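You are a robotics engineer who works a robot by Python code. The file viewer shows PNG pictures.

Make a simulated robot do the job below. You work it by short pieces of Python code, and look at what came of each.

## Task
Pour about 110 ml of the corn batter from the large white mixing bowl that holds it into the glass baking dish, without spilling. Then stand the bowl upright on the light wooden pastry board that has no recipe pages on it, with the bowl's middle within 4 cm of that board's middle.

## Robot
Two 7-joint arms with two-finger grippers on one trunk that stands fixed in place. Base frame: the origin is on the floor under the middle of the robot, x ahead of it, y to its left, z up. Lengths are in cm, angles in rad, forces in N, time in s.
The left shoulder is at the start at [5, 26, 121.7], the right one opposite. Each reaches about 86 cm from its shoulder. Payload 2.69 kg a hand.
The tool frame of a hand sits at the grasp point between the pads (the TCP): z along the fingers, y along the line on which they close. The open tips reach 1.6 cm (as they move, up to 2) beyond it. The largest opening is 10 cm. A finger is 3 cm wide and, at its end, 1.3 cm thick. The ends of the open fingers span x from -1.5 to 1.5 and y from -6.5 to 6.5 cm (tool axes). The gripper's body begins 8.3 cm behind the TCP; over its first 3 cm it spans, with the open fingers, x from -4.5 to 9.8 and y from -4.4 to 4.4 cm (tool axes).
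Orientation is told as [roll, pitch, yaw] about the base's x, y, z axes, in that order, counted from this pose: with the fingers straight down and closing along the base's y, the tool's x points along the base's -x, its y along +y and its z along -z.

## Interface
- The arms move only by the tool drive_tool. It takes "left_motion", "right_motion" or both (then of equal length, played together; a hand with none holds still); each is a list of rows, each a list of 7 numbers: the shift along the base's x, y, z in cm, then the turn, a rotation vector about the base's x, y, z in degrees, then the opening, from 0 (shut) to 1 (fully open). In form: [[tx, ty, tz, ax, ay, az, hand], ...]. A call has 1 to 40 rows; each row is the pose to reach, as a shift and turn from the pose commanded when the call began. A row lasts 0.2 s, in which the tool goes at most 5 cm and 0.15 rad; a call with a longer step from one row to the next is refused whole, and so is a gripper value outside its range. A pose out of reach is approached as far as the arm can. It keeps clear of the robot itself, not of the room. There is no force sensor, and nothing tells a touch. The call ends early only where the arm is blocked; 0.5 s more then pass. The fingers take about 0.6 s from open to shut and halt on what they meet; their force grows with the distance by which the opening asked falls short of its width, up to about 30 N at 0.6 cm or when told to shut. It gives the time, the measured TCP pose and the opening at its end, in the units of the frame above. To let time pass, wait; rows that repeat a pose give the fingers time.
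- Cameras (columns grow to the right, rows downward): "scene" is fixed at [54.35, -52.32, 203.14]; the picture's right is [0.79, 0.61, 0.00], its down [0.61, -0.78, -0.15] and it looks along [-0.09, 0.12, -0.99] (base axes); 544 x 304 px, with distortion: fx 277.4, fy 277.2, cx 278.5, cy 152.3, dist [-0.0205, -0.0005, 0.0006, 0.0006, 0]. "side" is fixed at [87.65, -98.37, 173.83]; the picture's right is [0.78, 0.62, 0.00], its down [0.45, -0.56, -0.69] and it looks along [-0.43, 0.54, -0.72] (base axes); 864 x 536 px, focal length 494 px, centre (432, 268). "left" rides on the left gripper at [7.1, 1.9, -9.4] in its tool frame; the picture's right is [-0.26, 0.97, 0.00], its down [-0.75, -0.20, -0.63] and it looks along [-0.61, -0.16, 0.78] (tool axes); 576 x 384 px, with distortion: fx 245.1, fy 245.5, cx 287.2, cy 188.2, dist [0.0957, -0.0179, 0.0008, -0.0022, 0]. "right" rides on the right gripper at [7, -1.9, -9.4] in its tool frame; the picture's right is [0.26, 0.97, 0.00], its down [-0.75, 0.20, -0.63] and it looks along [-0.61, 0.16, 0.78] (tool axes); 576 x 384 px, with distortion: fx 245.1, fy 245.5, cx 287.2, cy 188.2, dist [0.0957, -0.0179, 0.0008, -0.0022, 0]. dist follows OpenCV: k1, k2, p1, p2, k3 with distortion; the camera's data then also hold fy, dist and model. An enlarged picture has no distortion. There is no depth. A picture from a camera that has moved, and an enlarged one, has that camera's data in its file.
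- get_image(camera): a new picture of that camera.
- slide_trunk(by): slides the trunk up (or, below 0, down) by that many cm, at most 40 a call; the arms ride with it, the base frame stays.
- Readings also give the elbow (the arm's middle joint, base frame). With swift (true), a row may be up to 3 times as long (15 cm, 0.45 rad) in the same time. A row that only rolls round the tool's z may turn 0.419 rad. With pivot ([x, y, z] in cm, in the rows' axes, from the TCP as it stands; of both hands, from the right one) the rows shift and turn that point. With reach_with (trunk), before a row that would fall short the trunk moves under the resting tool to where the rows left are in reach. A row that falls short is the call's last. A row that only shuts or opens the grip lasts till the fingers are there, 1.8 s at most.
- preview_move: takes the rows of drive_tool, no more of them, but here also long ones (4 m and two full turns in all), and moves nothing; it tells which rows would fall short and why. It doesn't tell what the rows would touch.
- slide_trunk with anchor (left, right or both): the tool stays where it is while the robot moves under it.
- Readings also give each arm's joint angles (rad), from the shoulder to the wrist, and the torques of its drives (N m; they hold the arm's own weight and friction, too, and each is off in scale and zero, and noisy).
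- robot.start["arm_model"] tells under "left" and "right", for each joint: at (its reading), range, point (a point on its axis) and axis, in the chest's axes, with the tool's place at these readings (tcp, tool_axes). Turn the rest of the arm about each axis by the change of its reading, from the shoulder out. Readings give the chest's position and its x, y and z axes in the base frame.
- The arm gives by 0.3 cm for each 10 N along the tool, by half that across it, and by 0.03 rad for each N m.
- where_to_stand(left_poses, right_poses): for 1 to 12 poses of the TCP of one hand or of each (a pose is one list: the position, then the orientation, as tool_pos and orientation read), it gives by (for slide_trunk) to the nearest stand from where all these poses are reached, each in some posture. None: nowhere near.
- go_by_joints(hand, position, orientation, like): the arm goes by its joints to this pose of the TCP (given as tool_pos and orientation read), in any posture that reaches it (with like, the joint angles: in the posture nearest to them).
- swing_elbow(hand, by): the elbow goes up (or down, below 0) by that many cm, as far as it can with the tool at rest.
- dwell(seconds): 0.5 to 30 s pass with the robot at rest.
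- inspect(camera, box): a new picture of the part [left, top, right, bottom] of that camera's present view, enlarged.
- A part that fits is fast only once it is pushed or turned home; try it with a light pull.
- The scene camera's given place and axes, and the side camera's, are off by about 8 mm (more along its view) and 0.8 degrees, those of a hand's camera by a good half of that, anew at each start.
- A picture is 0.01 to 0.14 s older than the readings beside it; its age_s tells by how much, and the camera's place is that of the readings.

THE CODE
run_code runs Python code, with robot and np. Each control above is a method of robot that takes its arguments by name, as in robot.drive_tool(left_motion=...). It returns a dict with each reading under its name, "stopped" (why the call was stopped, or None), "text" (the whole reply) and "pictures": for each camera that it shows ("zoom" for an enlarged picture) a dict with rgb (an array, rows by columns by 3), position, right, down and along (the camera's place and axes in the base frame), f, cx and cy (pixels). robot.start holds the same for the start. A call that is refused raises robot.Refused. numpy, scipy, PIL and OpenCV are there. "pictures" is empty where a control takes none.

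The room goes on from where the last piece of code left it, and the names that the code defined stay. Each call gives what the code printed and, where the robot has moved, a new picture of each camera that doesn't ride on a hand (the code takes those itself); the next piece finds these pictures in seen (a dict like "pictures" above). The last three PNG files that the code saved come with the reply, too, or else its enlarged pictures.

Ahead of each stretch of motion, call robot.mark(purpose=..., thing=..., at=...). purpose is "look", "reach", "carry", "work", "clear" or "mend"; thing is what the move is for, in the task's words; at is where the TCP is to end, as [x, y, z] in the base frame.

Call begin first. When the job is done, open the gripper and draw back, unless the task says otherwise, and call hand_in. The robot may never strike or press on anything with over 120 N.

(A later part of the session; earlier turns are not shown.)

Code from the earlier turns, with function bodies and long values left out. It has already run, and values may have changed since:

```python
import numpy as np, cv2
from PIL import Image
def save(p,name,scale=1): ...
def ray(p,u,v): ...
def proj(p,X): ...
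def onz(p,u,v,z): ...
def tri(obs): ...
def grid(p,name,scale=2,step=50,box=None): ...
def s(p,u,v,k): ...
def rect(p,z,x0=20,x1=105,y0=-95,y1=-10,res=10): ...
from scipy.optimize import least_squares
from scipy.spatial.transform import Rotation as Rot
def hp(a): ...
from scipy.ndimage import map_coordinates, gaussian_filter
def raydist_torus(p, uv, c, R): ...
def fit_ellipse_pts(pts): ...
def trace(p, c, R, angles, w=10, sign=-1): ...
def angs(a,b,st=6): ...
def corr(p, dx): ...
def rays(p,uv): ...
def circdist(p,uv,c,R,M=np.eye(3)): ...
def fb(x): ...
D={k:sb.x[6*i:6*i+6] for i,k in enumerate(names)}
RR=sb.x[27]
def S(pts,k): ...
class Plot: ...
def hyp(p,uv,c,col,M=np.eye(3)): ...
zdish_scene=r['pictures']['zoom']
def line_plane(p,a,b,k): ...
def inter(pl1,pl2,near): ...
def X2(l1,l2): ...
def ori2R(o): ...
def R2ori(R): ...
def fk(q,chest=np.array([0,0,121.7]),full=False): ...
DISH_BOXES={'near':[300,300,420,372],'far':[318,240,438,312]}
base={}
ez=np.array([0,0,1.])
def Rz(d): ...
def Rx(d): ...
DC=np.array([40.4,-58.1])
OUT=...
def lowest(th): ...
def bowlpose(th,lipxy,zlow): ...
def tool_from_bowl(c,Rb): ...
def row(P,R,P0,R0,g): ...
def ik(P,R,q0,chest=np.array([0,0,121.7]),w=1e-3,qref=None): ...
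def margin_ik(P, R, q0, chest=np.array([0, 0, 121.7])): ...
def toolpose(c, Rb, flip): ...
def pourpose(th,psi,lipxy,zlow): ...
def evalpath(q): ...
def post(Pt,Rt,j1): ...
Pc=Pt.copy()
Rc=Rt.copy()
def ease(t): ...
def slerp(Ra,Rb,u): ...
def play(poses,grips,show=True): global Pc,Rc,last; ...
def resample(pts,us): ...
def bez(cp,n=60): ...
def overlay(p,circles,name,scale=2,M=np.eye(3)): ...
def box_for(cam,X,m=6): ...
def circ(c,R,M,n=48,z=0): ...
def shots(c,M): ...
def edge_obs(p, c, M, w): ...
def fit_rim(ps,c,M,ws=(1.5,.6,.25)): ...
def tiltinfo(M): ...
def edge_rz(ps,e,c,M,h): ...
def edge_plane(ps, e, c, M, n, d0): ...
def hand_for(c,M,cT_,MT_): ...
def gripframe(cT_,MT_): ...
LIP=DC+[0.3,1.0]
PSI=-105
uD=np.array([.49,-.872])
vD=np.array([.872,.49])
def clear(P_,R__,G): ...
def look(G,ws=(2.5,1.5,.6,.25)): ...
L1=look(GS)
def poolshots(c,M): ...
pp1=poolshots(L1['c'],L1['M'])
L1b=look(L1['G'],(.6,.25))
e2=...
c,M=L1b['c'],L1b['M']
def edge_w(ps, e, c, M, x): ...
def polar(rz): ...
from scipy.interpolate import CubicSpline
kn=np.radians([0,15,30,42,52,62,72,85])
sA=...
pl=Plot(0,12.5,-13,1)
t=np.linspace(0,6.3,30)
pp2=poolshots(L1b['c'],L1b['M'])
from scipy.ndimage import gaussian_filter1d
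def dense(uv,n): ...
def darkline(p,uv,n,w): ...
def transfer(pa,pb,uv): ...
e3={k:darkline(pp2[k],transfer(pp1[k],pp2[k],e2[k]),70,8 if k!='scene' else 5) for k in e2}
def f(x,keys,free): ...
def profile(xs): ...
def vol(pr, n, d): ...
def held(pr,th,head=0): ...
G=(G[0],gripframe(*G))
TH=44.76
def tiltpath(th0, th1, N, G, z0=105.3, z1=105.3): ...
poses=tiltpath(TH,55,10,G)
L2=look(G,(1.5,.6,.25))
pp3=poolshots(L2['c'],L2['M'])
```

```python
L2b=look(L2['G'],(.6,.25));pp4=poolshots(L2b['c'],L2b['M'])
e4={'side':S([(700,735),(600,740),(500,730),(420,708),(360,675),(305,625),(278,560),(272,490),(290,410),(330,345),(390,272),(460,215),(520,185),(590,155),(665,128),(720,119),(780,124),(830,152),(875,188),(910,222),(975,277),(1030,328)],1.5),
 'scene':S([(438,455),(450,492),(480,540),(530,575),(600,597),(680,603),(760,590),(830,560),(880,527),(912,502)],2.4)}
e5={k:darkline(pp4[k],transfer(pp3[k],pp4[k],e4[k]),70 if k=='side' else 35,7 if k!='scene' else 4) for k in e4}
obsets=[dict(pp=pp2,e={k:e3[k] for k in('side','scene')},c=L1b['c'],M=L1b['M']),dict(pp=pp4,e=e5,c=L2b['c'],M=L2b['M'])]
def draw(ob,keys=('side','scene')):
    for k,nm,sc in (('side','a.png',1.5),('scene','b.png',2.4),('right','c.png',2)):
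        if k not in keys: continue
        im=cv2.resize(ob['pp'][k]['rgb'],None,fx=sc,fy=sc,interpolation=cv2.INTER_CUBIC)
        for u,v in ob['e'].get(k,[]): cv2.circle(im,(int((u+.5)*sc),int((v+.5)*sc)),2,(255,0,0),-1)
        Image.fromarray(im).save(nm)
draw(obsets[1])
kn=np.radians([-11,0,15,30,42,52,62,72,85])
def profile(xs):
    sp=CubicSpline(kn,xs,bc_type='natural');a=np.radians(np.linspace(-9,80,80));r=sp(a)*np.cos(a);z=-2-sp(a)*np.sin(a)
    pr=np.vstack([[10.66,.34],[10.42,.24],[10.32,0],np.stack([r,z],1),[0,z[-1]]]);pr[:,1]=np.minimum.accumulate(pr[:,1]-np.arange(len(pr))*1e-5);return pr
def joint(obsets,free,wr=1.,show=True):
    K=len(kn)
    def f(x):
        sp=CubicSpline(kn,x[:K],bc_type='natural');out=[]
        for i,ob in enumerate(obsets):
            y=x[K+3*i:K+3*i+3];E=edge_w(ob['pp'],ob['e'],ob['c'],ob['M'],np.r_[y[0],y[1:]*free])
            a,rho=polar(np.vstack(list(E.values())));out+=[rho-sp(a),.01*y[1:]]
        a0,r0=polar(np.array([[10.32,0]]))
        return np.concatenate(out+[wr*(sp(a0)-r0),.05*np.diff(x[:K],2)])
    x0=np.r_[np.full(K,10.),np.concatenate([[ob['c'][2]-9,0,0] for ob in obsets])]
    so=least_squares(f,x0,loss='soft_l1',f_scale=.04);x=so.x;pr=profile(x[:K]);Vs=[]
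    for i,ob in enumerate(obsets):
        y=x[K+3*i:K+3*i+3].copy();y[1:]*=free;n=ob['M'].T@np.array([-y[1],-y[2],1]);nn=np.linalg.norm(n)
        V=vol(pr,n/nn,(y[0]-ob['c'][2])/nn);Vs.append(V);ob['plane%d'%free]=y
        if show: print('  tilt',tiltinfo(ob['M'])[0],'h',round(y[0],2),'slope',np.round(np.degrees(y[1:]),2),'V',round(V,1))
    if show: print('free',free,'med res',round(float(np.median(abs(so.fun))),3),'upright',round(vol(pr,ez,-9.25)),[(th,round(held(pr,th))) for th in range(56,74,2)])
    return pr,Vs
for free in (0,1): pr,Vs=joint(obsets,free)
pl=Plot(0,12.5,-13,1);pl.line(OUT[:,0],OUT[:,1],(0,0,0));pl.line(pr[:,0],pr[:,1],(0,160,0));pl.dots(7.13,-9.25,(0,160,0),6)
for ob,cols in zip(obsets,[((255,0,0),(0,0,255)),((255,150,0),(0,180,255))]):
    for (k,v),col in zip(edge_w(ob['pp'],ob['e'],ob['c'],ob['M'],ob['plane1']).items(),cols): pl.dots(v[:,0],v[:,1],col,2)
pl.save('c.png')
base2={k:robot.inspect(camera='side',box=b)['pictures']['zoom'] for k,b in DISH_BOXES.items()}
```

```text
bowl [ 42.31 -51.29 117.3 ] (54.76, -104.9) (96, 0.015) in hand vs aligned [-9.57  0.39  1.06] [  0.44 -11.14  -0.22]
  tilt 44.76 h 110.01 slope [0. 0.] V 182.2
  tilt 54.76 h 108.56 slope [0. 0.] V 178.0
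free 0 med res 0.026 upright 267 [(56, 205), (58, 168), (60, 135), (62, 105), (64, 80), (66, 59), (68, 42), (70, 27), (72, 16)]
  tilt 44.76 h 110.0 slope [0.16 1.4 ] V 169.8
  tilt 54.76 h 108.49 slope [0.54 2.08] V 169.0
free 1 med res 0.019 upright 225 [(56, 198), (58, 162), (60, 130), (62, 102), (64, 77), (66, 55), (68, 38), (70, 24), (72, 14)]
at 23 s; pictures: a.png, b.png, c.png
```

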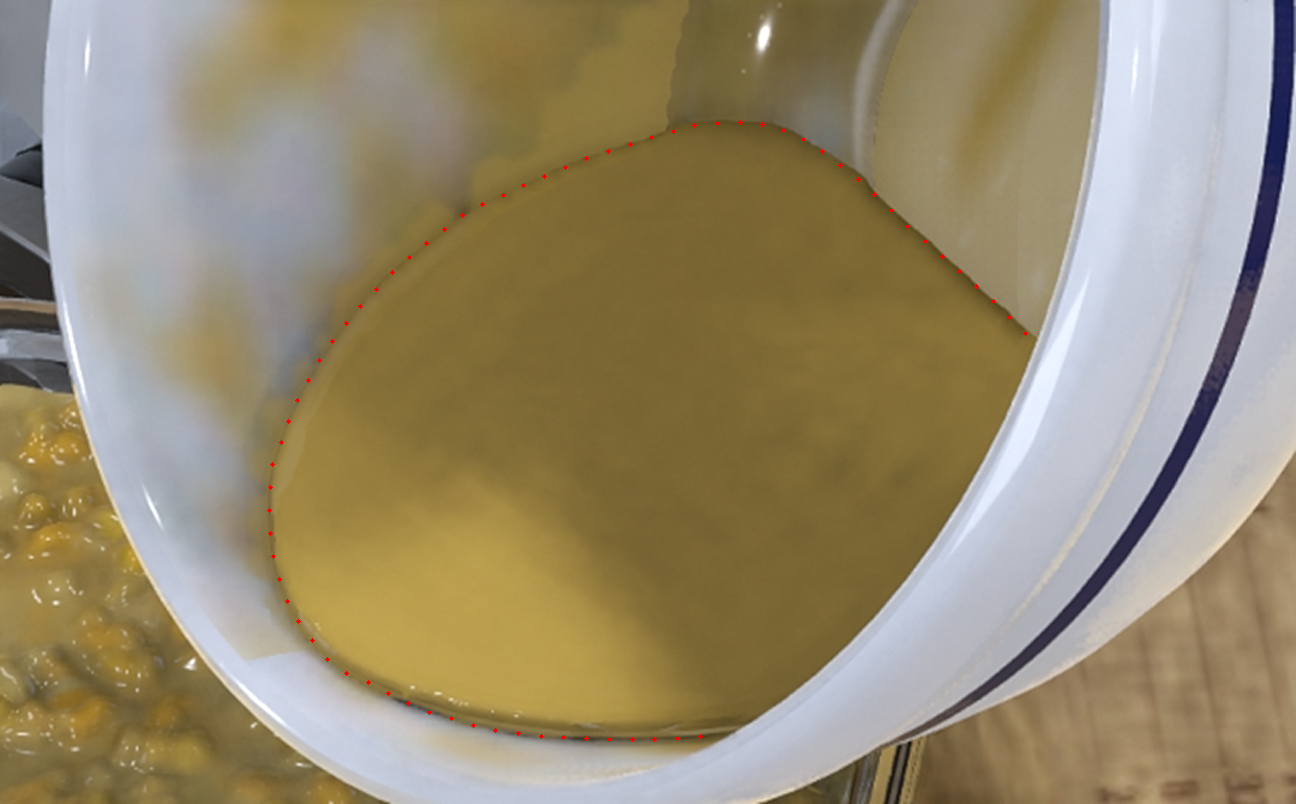

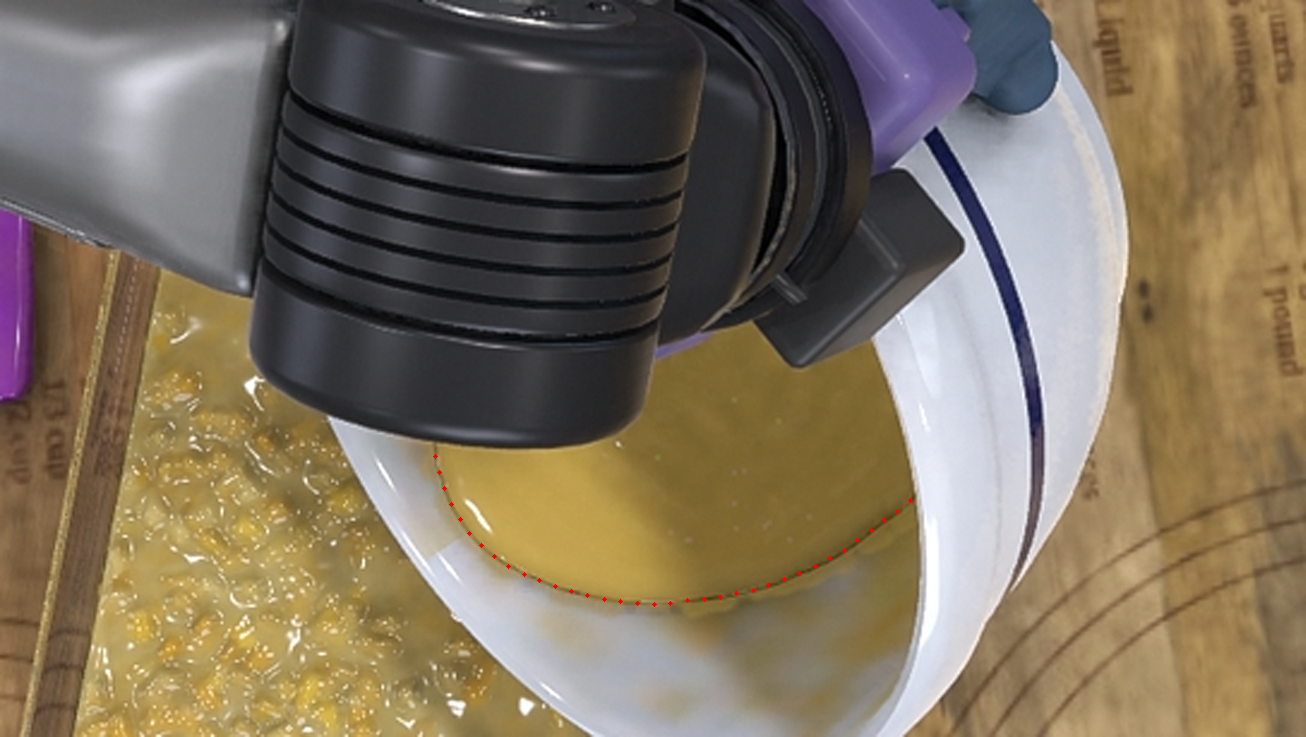

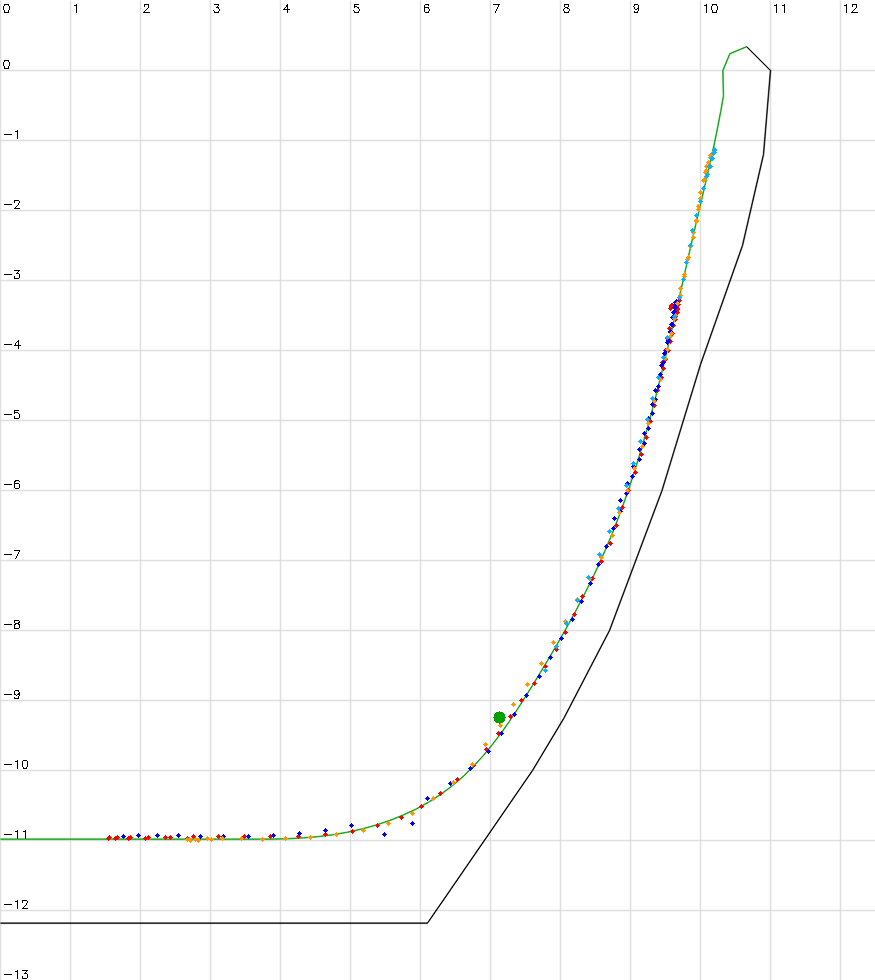

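```python
PR=pr
G=L2b['G'];G=(G[0],gripframe(*G));TH=54.76
poses=tiltpath(TH,63,12,G);print([clear(*p,G) for p in poses[::3]])
robot.mark(purpose='work',thing='pour the corn batter into the glass baking dish',at=[round(float(v),1) for v in poses[-1][0]])
r=play(poses,0.0);TH=63
WB=[300,190,470,375]
w1=robot.inspect(camera='side',box=WB)['pictures']['zoom']
L3=look(G,(1.,.25))
pp5=poolshots(L3['c'],L3['M'])
w2=robot.inspect(camera='side',box=WB)['pictures']['zoom']
save(w1,'a.png',1.5);save(w2,'b.png',1.5);grid(pp5['side'],'c.png',1.5,50)
```

```text
[(2.5, 105.3), (2.5, 105.3), (2.5, 105.3), (2.5, 105.3)]
t 26.1 stopped None pos [ 44.3  -43.38 122.76] err [-0.07  0.01 -0.  ] rot err [-0.07 -0.05 -0.06] gap 0.77 
 q [2.243, 1.367, -1.815, 1.546, -0.918, 1.672, -2.585] tau [16.01, -10.03, 12.7, -1.3, 1.66, -0.97, -0.1] chest [0.06, -0.07, 121.62]
bowl [ 41.89 -52.43 116.71] (62.7, -105.4) (100, 0.017) in hand vs aligned [-9.31 -0.01  0.85] [  0.42 -11.14  -0.25]
at 27 s; pictures: scene, side, a.png, b.png, c.png
```

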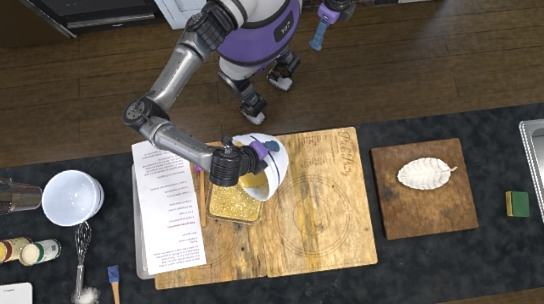

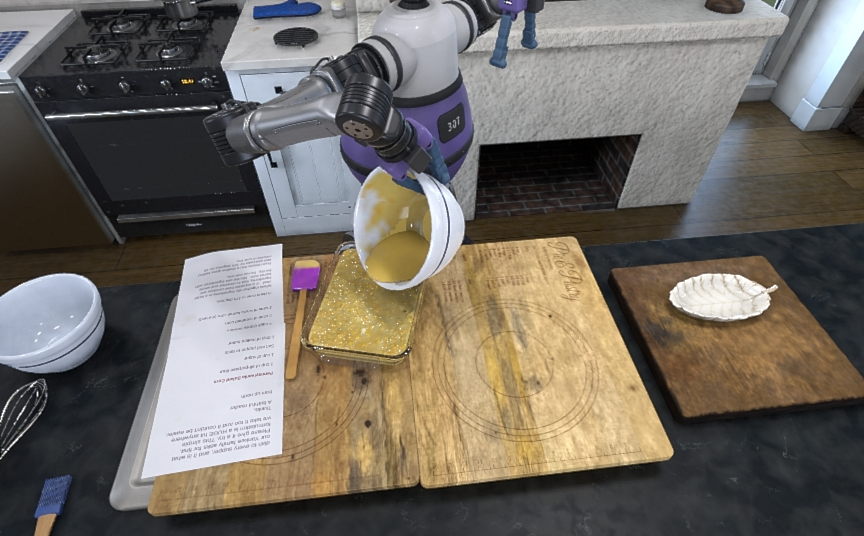

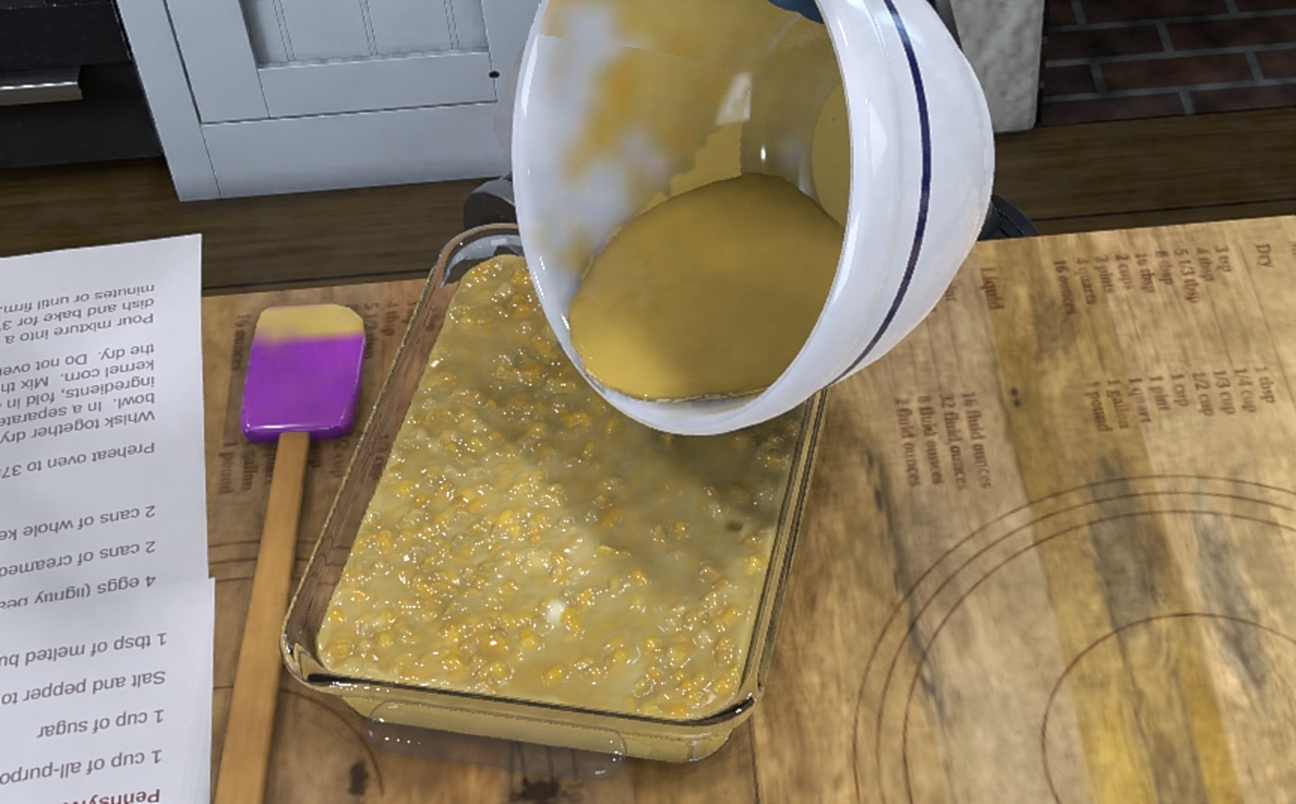

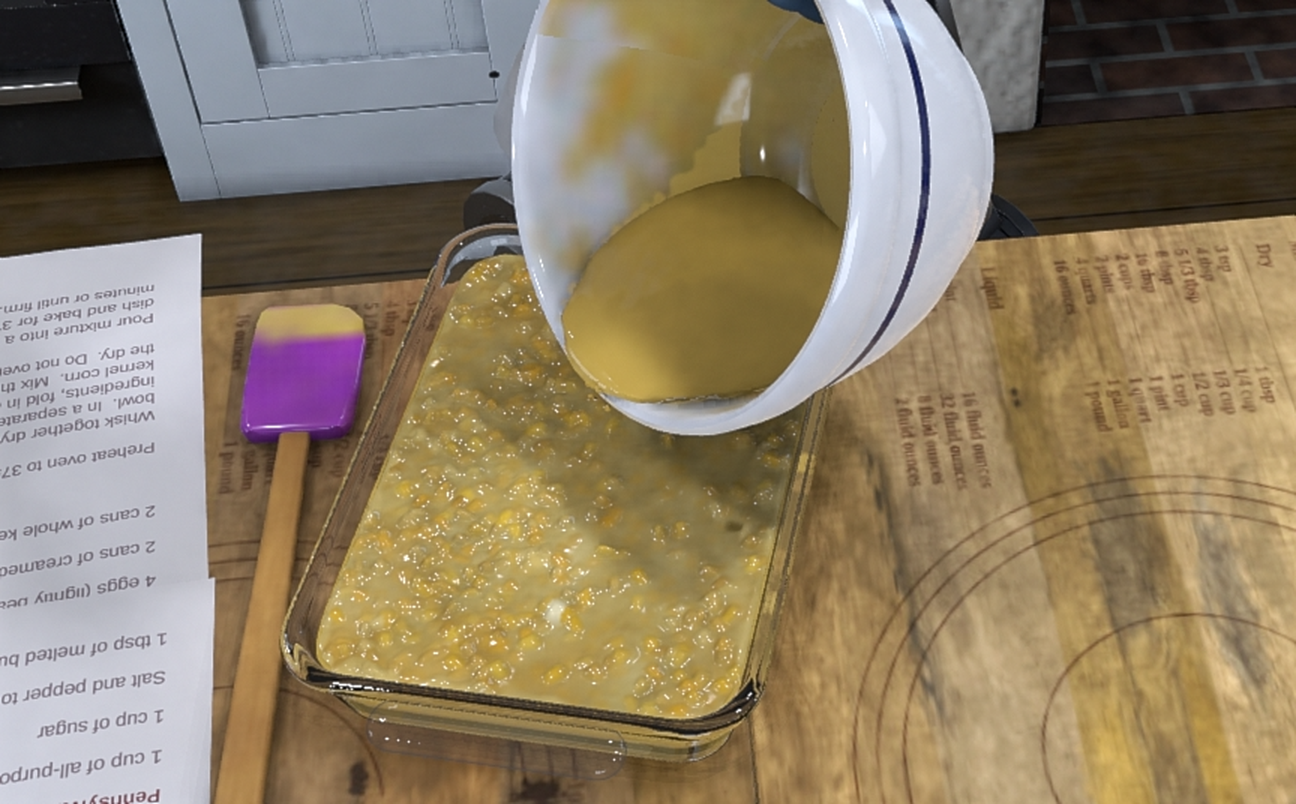

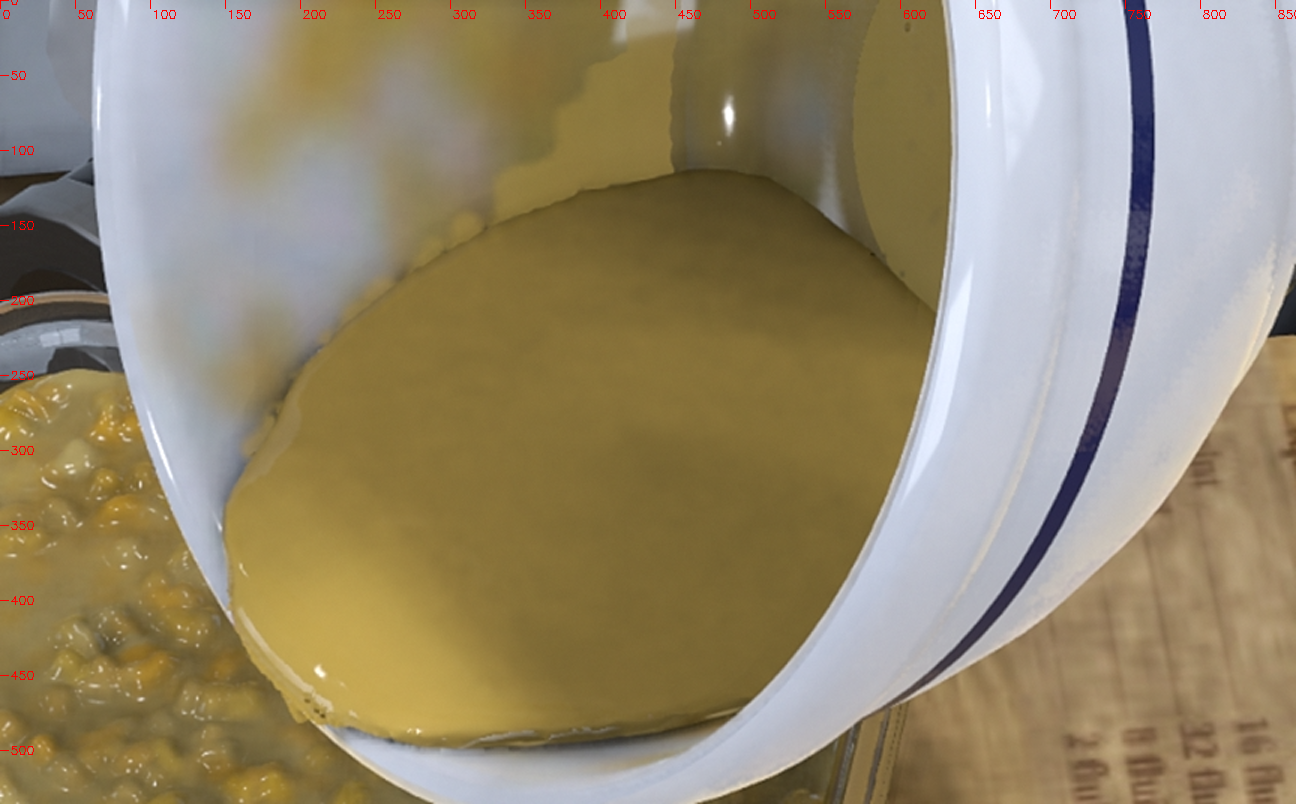

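```python
w1=robot.inspect(camera='side',box=WB)['pictures']['zoom']
r=robot.dwell(seconds=1.0);print(r['time'],r['right_tool_pos'],r['right_orientation'])
w2=robot.inspect(camera='side',box=WB)['pictures']['zoom']
pp6=poolshots(L3['c'],L3['M'])
save(w1,'a.png',1.5);save(w2,'b.png',1.5);grid(pp6['side'],'c.png',1.5,50)
```

```text
31.6 [44.29, -43.39, 122.75] [0.595, -0.03, -0.237]
at 32 s; pictures: scene, side, a.png, b.png, c.png
```

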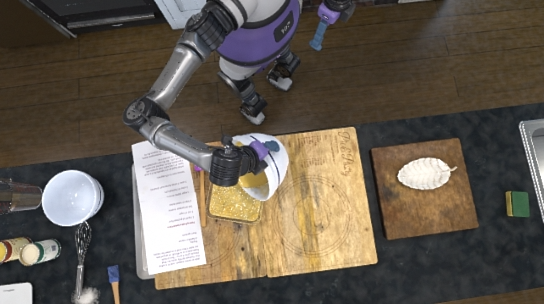

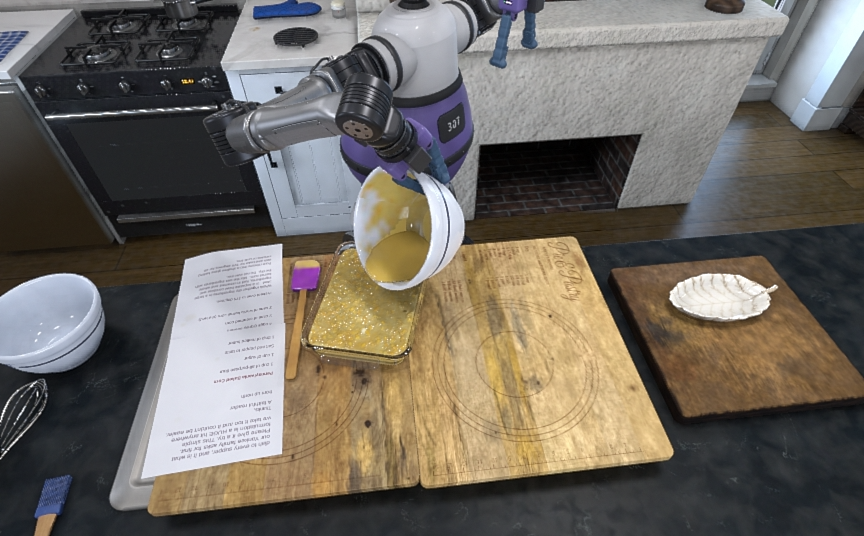

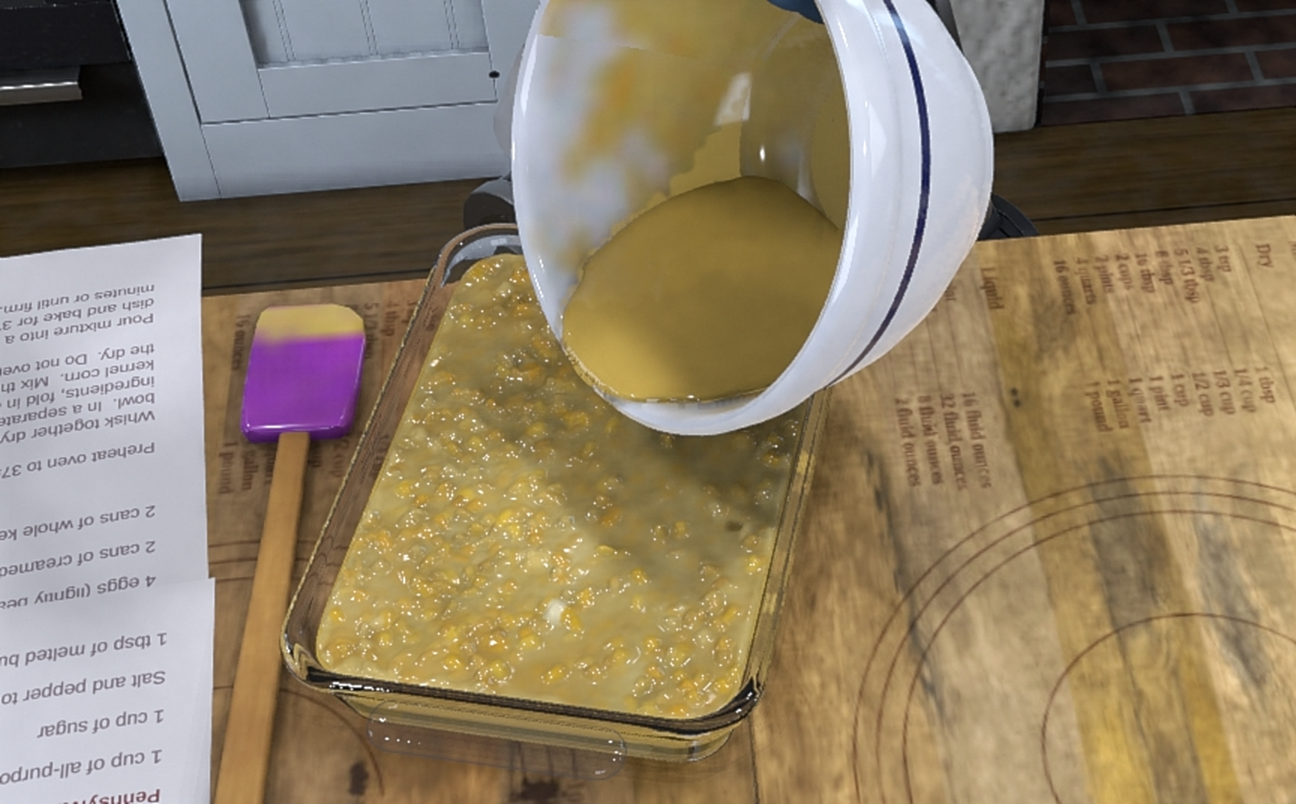

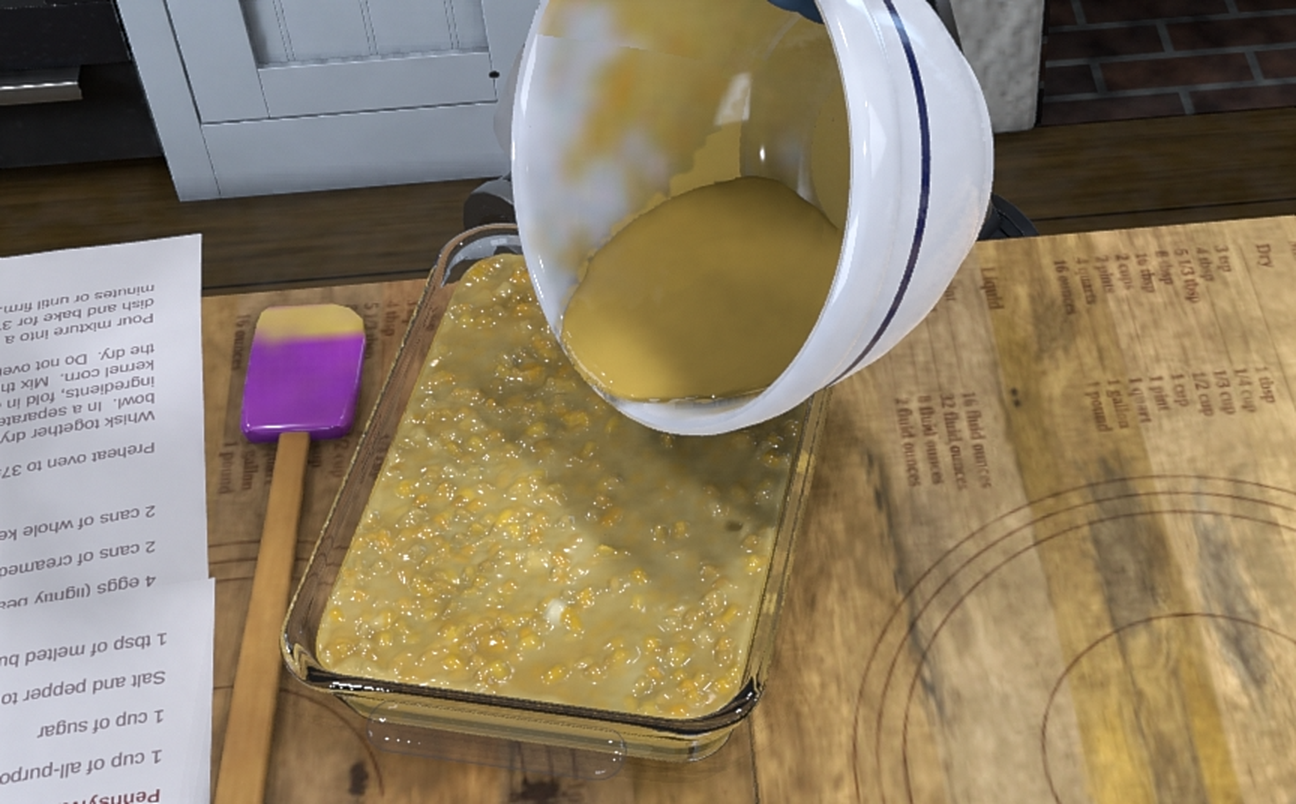

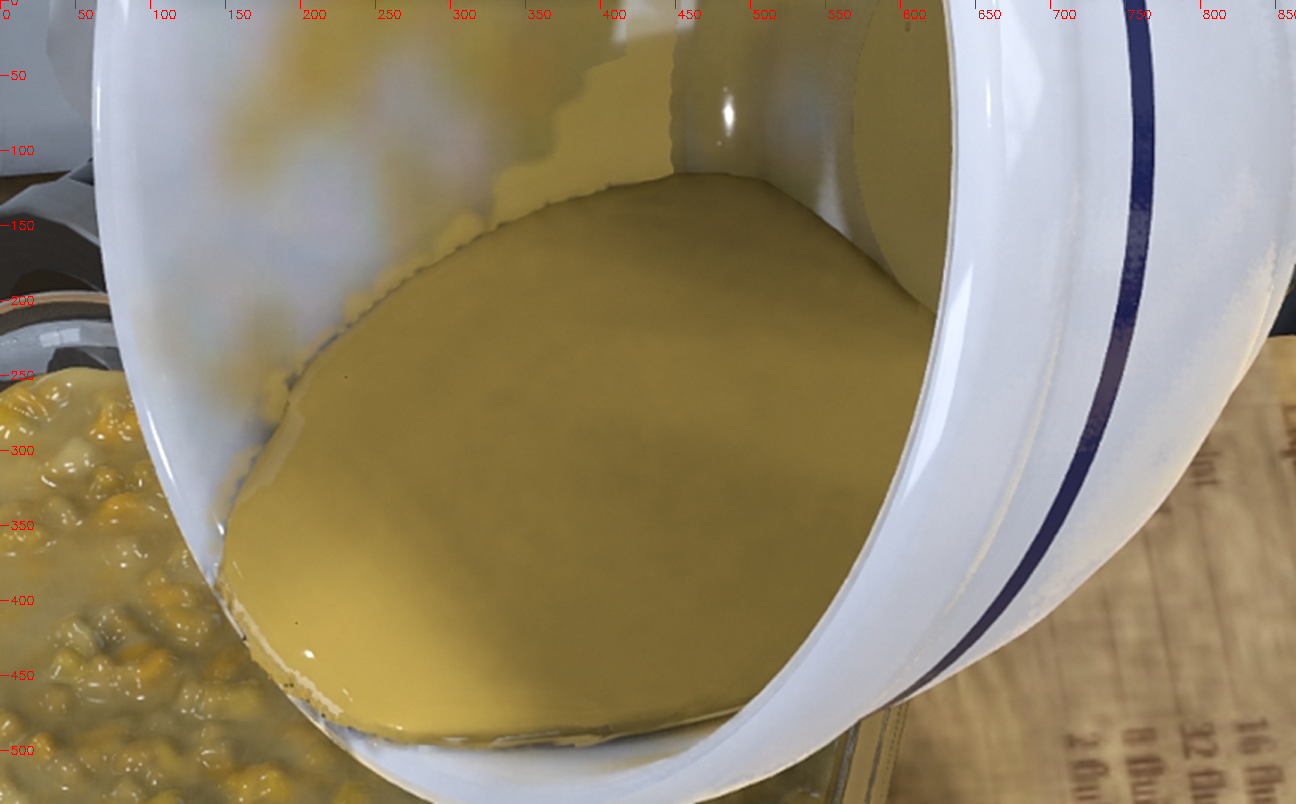

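```python
zl2=robot.inspect(camera='left',box=[0,60,180,240])['pictures']['zoom'];save(zl2,'a.png',2)
n1=robot.inspect(camera='side',box=DISH_BOXES['near'])['pictures']['zoom'];save(n1,'b.png',1.5)
def level(pic,ref=None,pts=None,show=True):
    ref=ref or base['near'];p=corr(ref,D['side'])
    def g(im):
        a=np.log(cv2.GaussianBlur(im['rgb'].astype(np.float32),(0,0),1.2)+10);a=a[...,0]-a[...,2];return a-cv2.GaussianBlur(a,(0,0),15)
    A,B=g(ref),g(pic);out=[]
    for u,v in pts or [(170,230),(250,200),(330,280),(400,260),(480,240),(560,320),(650,300),(700,230),(600,180),(300,100),(200,130)]:
        h=36;w=22;T=A[v-h:v+h+1,u-h:u+h+1];m=cv2.matchTemplate(B[v-h-w:v+h+w+1,u-h-w:u+h+w+1],T,cv2.TM_CCOEFF_NORMED)
        _,mx,_,(i,j)=cv2.minMaxLoc(m)
        if 0<i<2*w and 0<j<2*w:
            du=i-w+.5*(m[j,i-1]-m[j,i+1])/(m[j,i-1]-2*m[j,i]+m[j,i+1]);dv=j-w+.5*(m[j-1,i]-m[j+1,i])/(m[j-1,i]-2*m[j,i]+m[j+1,i])
            X=onz(p,u,v,101.7);e=(proj(p,X+[0,0,.1])-proj(p,X))[0]*10
            out.append((u,v,mx,du,dv,(du*e[0]+dv*e[1])/(e@e)))
    out=np.array(out)
    if show: print(np.round(out,3))
    return out
np.set_printoptions(suppress=True,linewidth=160)
level(base2['near']);level(n1)
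Image.fromarray(np.vstack([base2['near']['rgb'],n1['rgb']])).save('c.png')
```

```text
[[170.    230.      0.996   0.041   0.033  -0.002]
 [250.    200.      0.998  -0.006   0.017  -0.001]
 [330.    280.      0.994  -0.042  -0.001   0.   ]
 [400.    260.      0.998   0.026   0.     -0.   ]
 [480.    240.      0.993   0.046  -0.046   0.002]
 [560.    320.      0.919   0.013  -0.016   0.001]
 [650.    300.      0.931  -0.085   0.044  -0.001]
 [700.    230.      0.905  -0.012   0.006  -0.   ]
 [600.    180.      0.953   0.006  -0.113   0.005]
 [300.    100.      0.998   0.018   0.005  -0.   ]
 [200.    130.      0.999   0.003  -0.002   0.   ]]
[[170.    230.      0.994  -0.819  -0.779   0.039]
 [250.    200.      0.979  -0.666  -0.862   0.04 ]
 [330.    280.      0.976  -0.597  -0.69    0.033]
 [400.    260.      0.968  -0.335  -0.666   0.03 ]
 [480.    240.      0.989  -0.154  -0.844   0.035]
 [560.    320.      0.916   0.005  -0.693   0.029]
 [650.    300.      0.924   0.02   -0.624   0.026]
 [700.    230.      0.897   0.156  -0.788   0.032]
 [600.    180.      0.962   0.045  -0.96    0.039]
 [300.    100.      0.977  -0.485  -0.86    0.038]
 [200.    130.      0.993  -0.762  -0.971   0.045]]
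at 36 s; pictures: a.png, b.png, c.png
```

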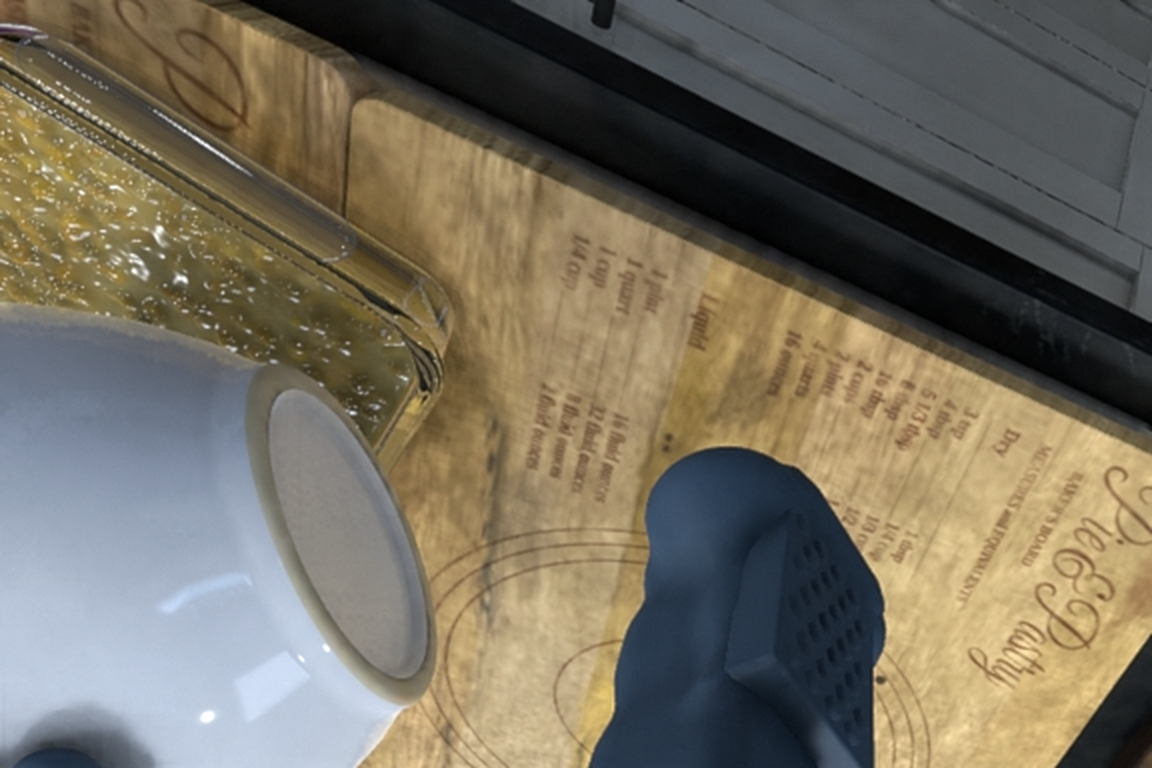

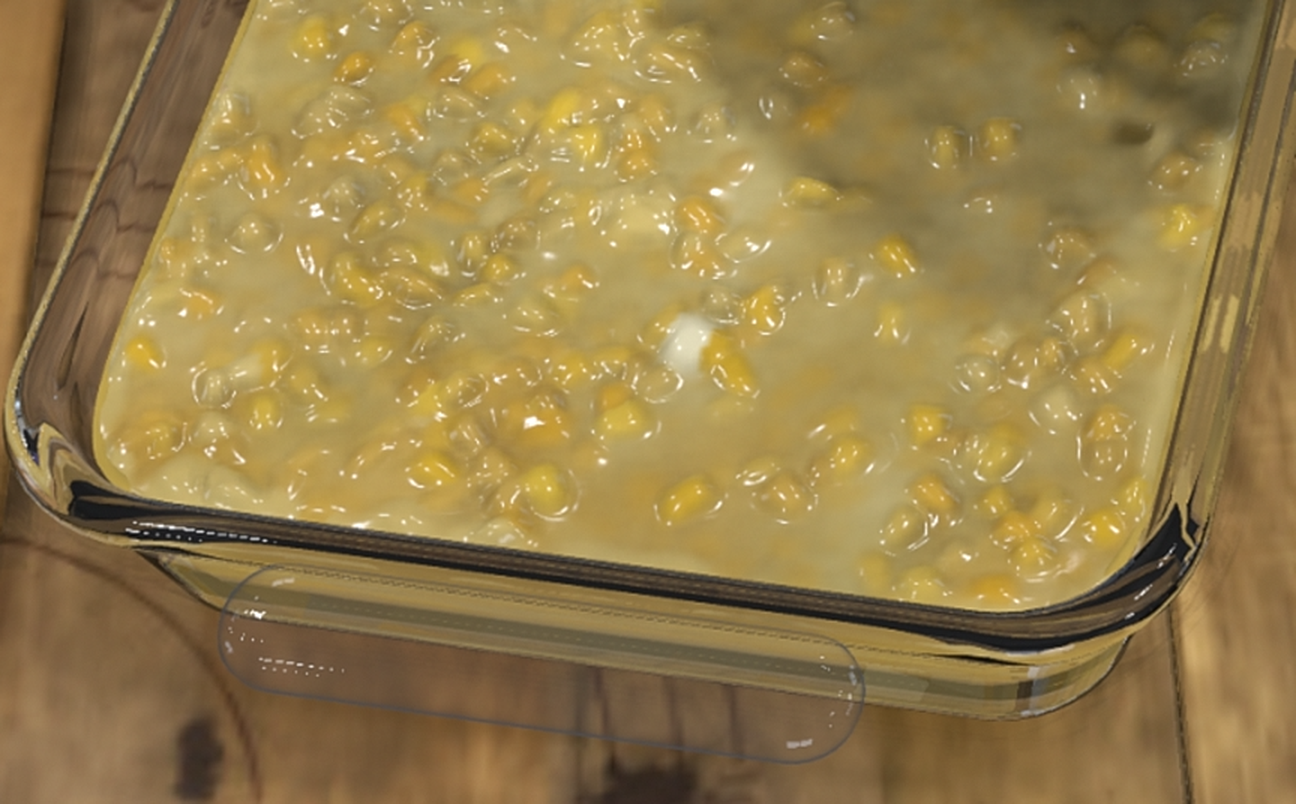

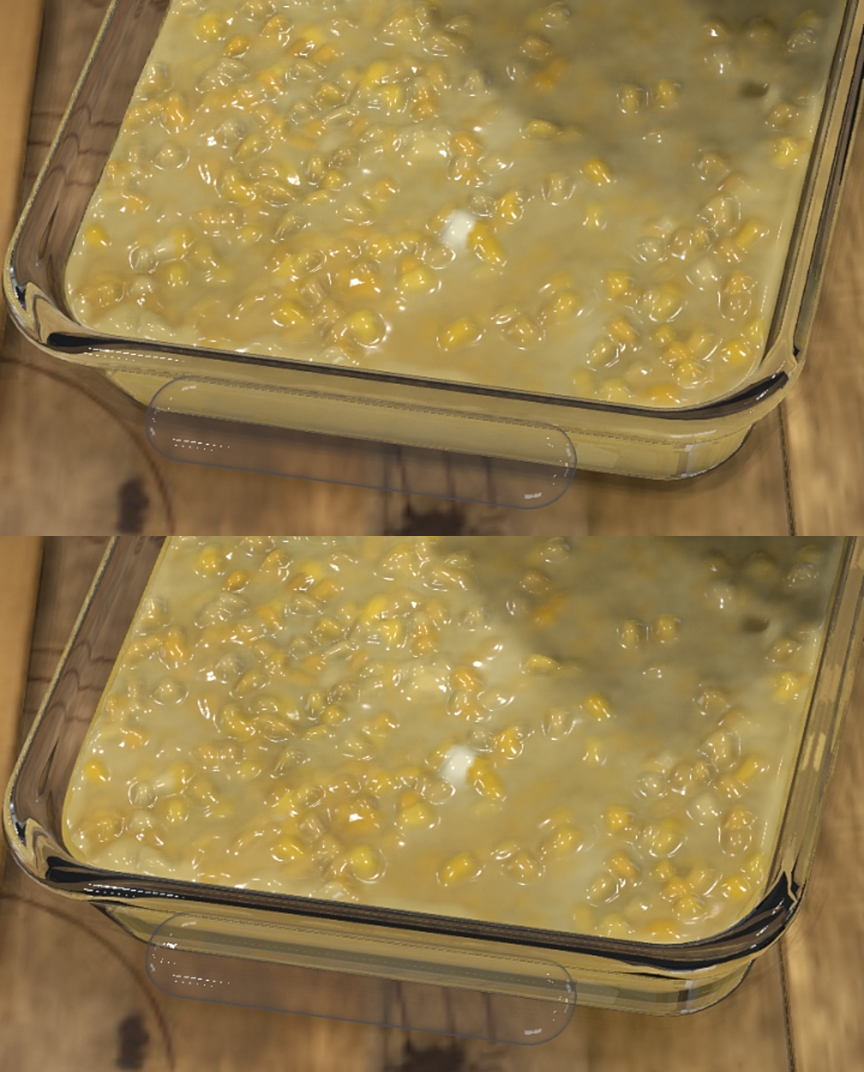

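```python
pp7=poolshots(L3['c'],L3['M'])
n2=robot.inspect(camera='side',box=DISH_BOXES['near'])['pictures']['zoom']
PTS=[(130,270),(170,230),(250,200),(240,280),(330,280),(400,260),(480,240),(460,320),(560,320),(650,320),(700,310),(700,230),(600,180),(300,100),(200,130),(400,130),(320,190),(770,150)]
pn=corr(base['near'],D['side'])
def gauge(pic,show=False):
    o=level(pic,pts=PTS,show=False);o=o[o[:,2]>.75];A=[];b=[];W=[]
    for u,v,mx,du,dv,_ in o:
        X=onz(pn,u,v,101.7);q=proj(pn,X)[0];d=X[:2]-DC
        cols=[(proj(pn,X+w*.1)[0]-q)*10 for w in (ez,np.r_[vD*(d@vD)/8.75+uD*(d@uD)/12.6,0])]
        A.append(np.stack(cols,1));b.append([du,dv]);W+= [1/np.sqrt(1.01-mx)]*2
    A=np.vstack(A);b=np.ravel(b);W=np.array(W)
    x=np.linalg.lstsq(A*W[:,None],b*W,rcond=None)[0]
    if show: print(np.round((A@x-b).reshape(-1,2).T,2))
    return x,len(o),float(np.std(A@x-b))
print(gauge(base2['near']),gauge(n1),gauge(n2,True))
cc=corr(zdish_scene,D['scene'])
bq=np.array([onz(cc,*S(q,2.5),101.7)[:2]-DC for q in [(518,140),(442,570),(600,94),(850,131),(893,190),(824,620),(490,636),(760,677)]]);print(np.round(bq@vD,2),np.round(bq@uD,2))
def pooledge(pr,c,M,y):
    # world points of the edge of the plane y=(h,sx,sy) on the bowl's inside
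    n=M.T@np.array([-y[1],-y[2],1]);d=y[0]-c[2];s_=np.hypot(n[0],n[1]);a0=np.arctan2(n[1],n[0])
    L=np.r_[0,np.cumsum(np.linalg.norm(np.diff(pr,axis=0),axis=1))];t=np.linspace(L[2],L[-1],600);r=np.interp(t,L,pr[:,0]);z=np.interp(t,L,pr[:,1])
    k=(d-n[2]*z)/s_/np.maximum(r,1e-6);ok=abs(k)<=1;a=np.arccos(k[ok]);r,z=r[ok],z[ok]
    B=np.vstack([np.stack([r*np.cos(a0+a),r*np.sin(a0+a),z],1),np.stack([r*np.cos(a0-a),r*np.sin(a0-a),z],1)[::-1]])
    return c+B@M.T
grid(pp7['side'],'a.png',1.5,50);grid(pp7['scene'],'b.png',2.4,25);grid(pp7['right'],'c.png',2,50)
```

```text
[[ 0.03 -0.    0.01  0.09  0.11 -0.02 -0.01  0.1   0.03  0.09  0.11  0.11  0.02 -0.08 -0.01  0.07 -0.02  0.3 ]
 [-0.04 -0.04 -0.   -0.07 -0.02 -0.09  0.07  0.16  0.03 -0.02 -0.03  0.    0.11 -0.04  0.03  0.01 -0.08  0.03]]
(array([-0.00015599, -0.00029344]), 18, 0.03483488134752239) (array([0.04515513, 0.01437867]), 18, 0.07386751461614988) (array([0.05355029, 0.01711862]), 18, 0.07723251362454943)
[-8.84 -8.69 -5.45  6.34  8.74  8.7  -6.02  6.26] [-10.06   9.75 -12.76 -12.76 -10.33   9.36  12.29  12.25]
at 40 s; pictures: a.png, b.png, c.png
```

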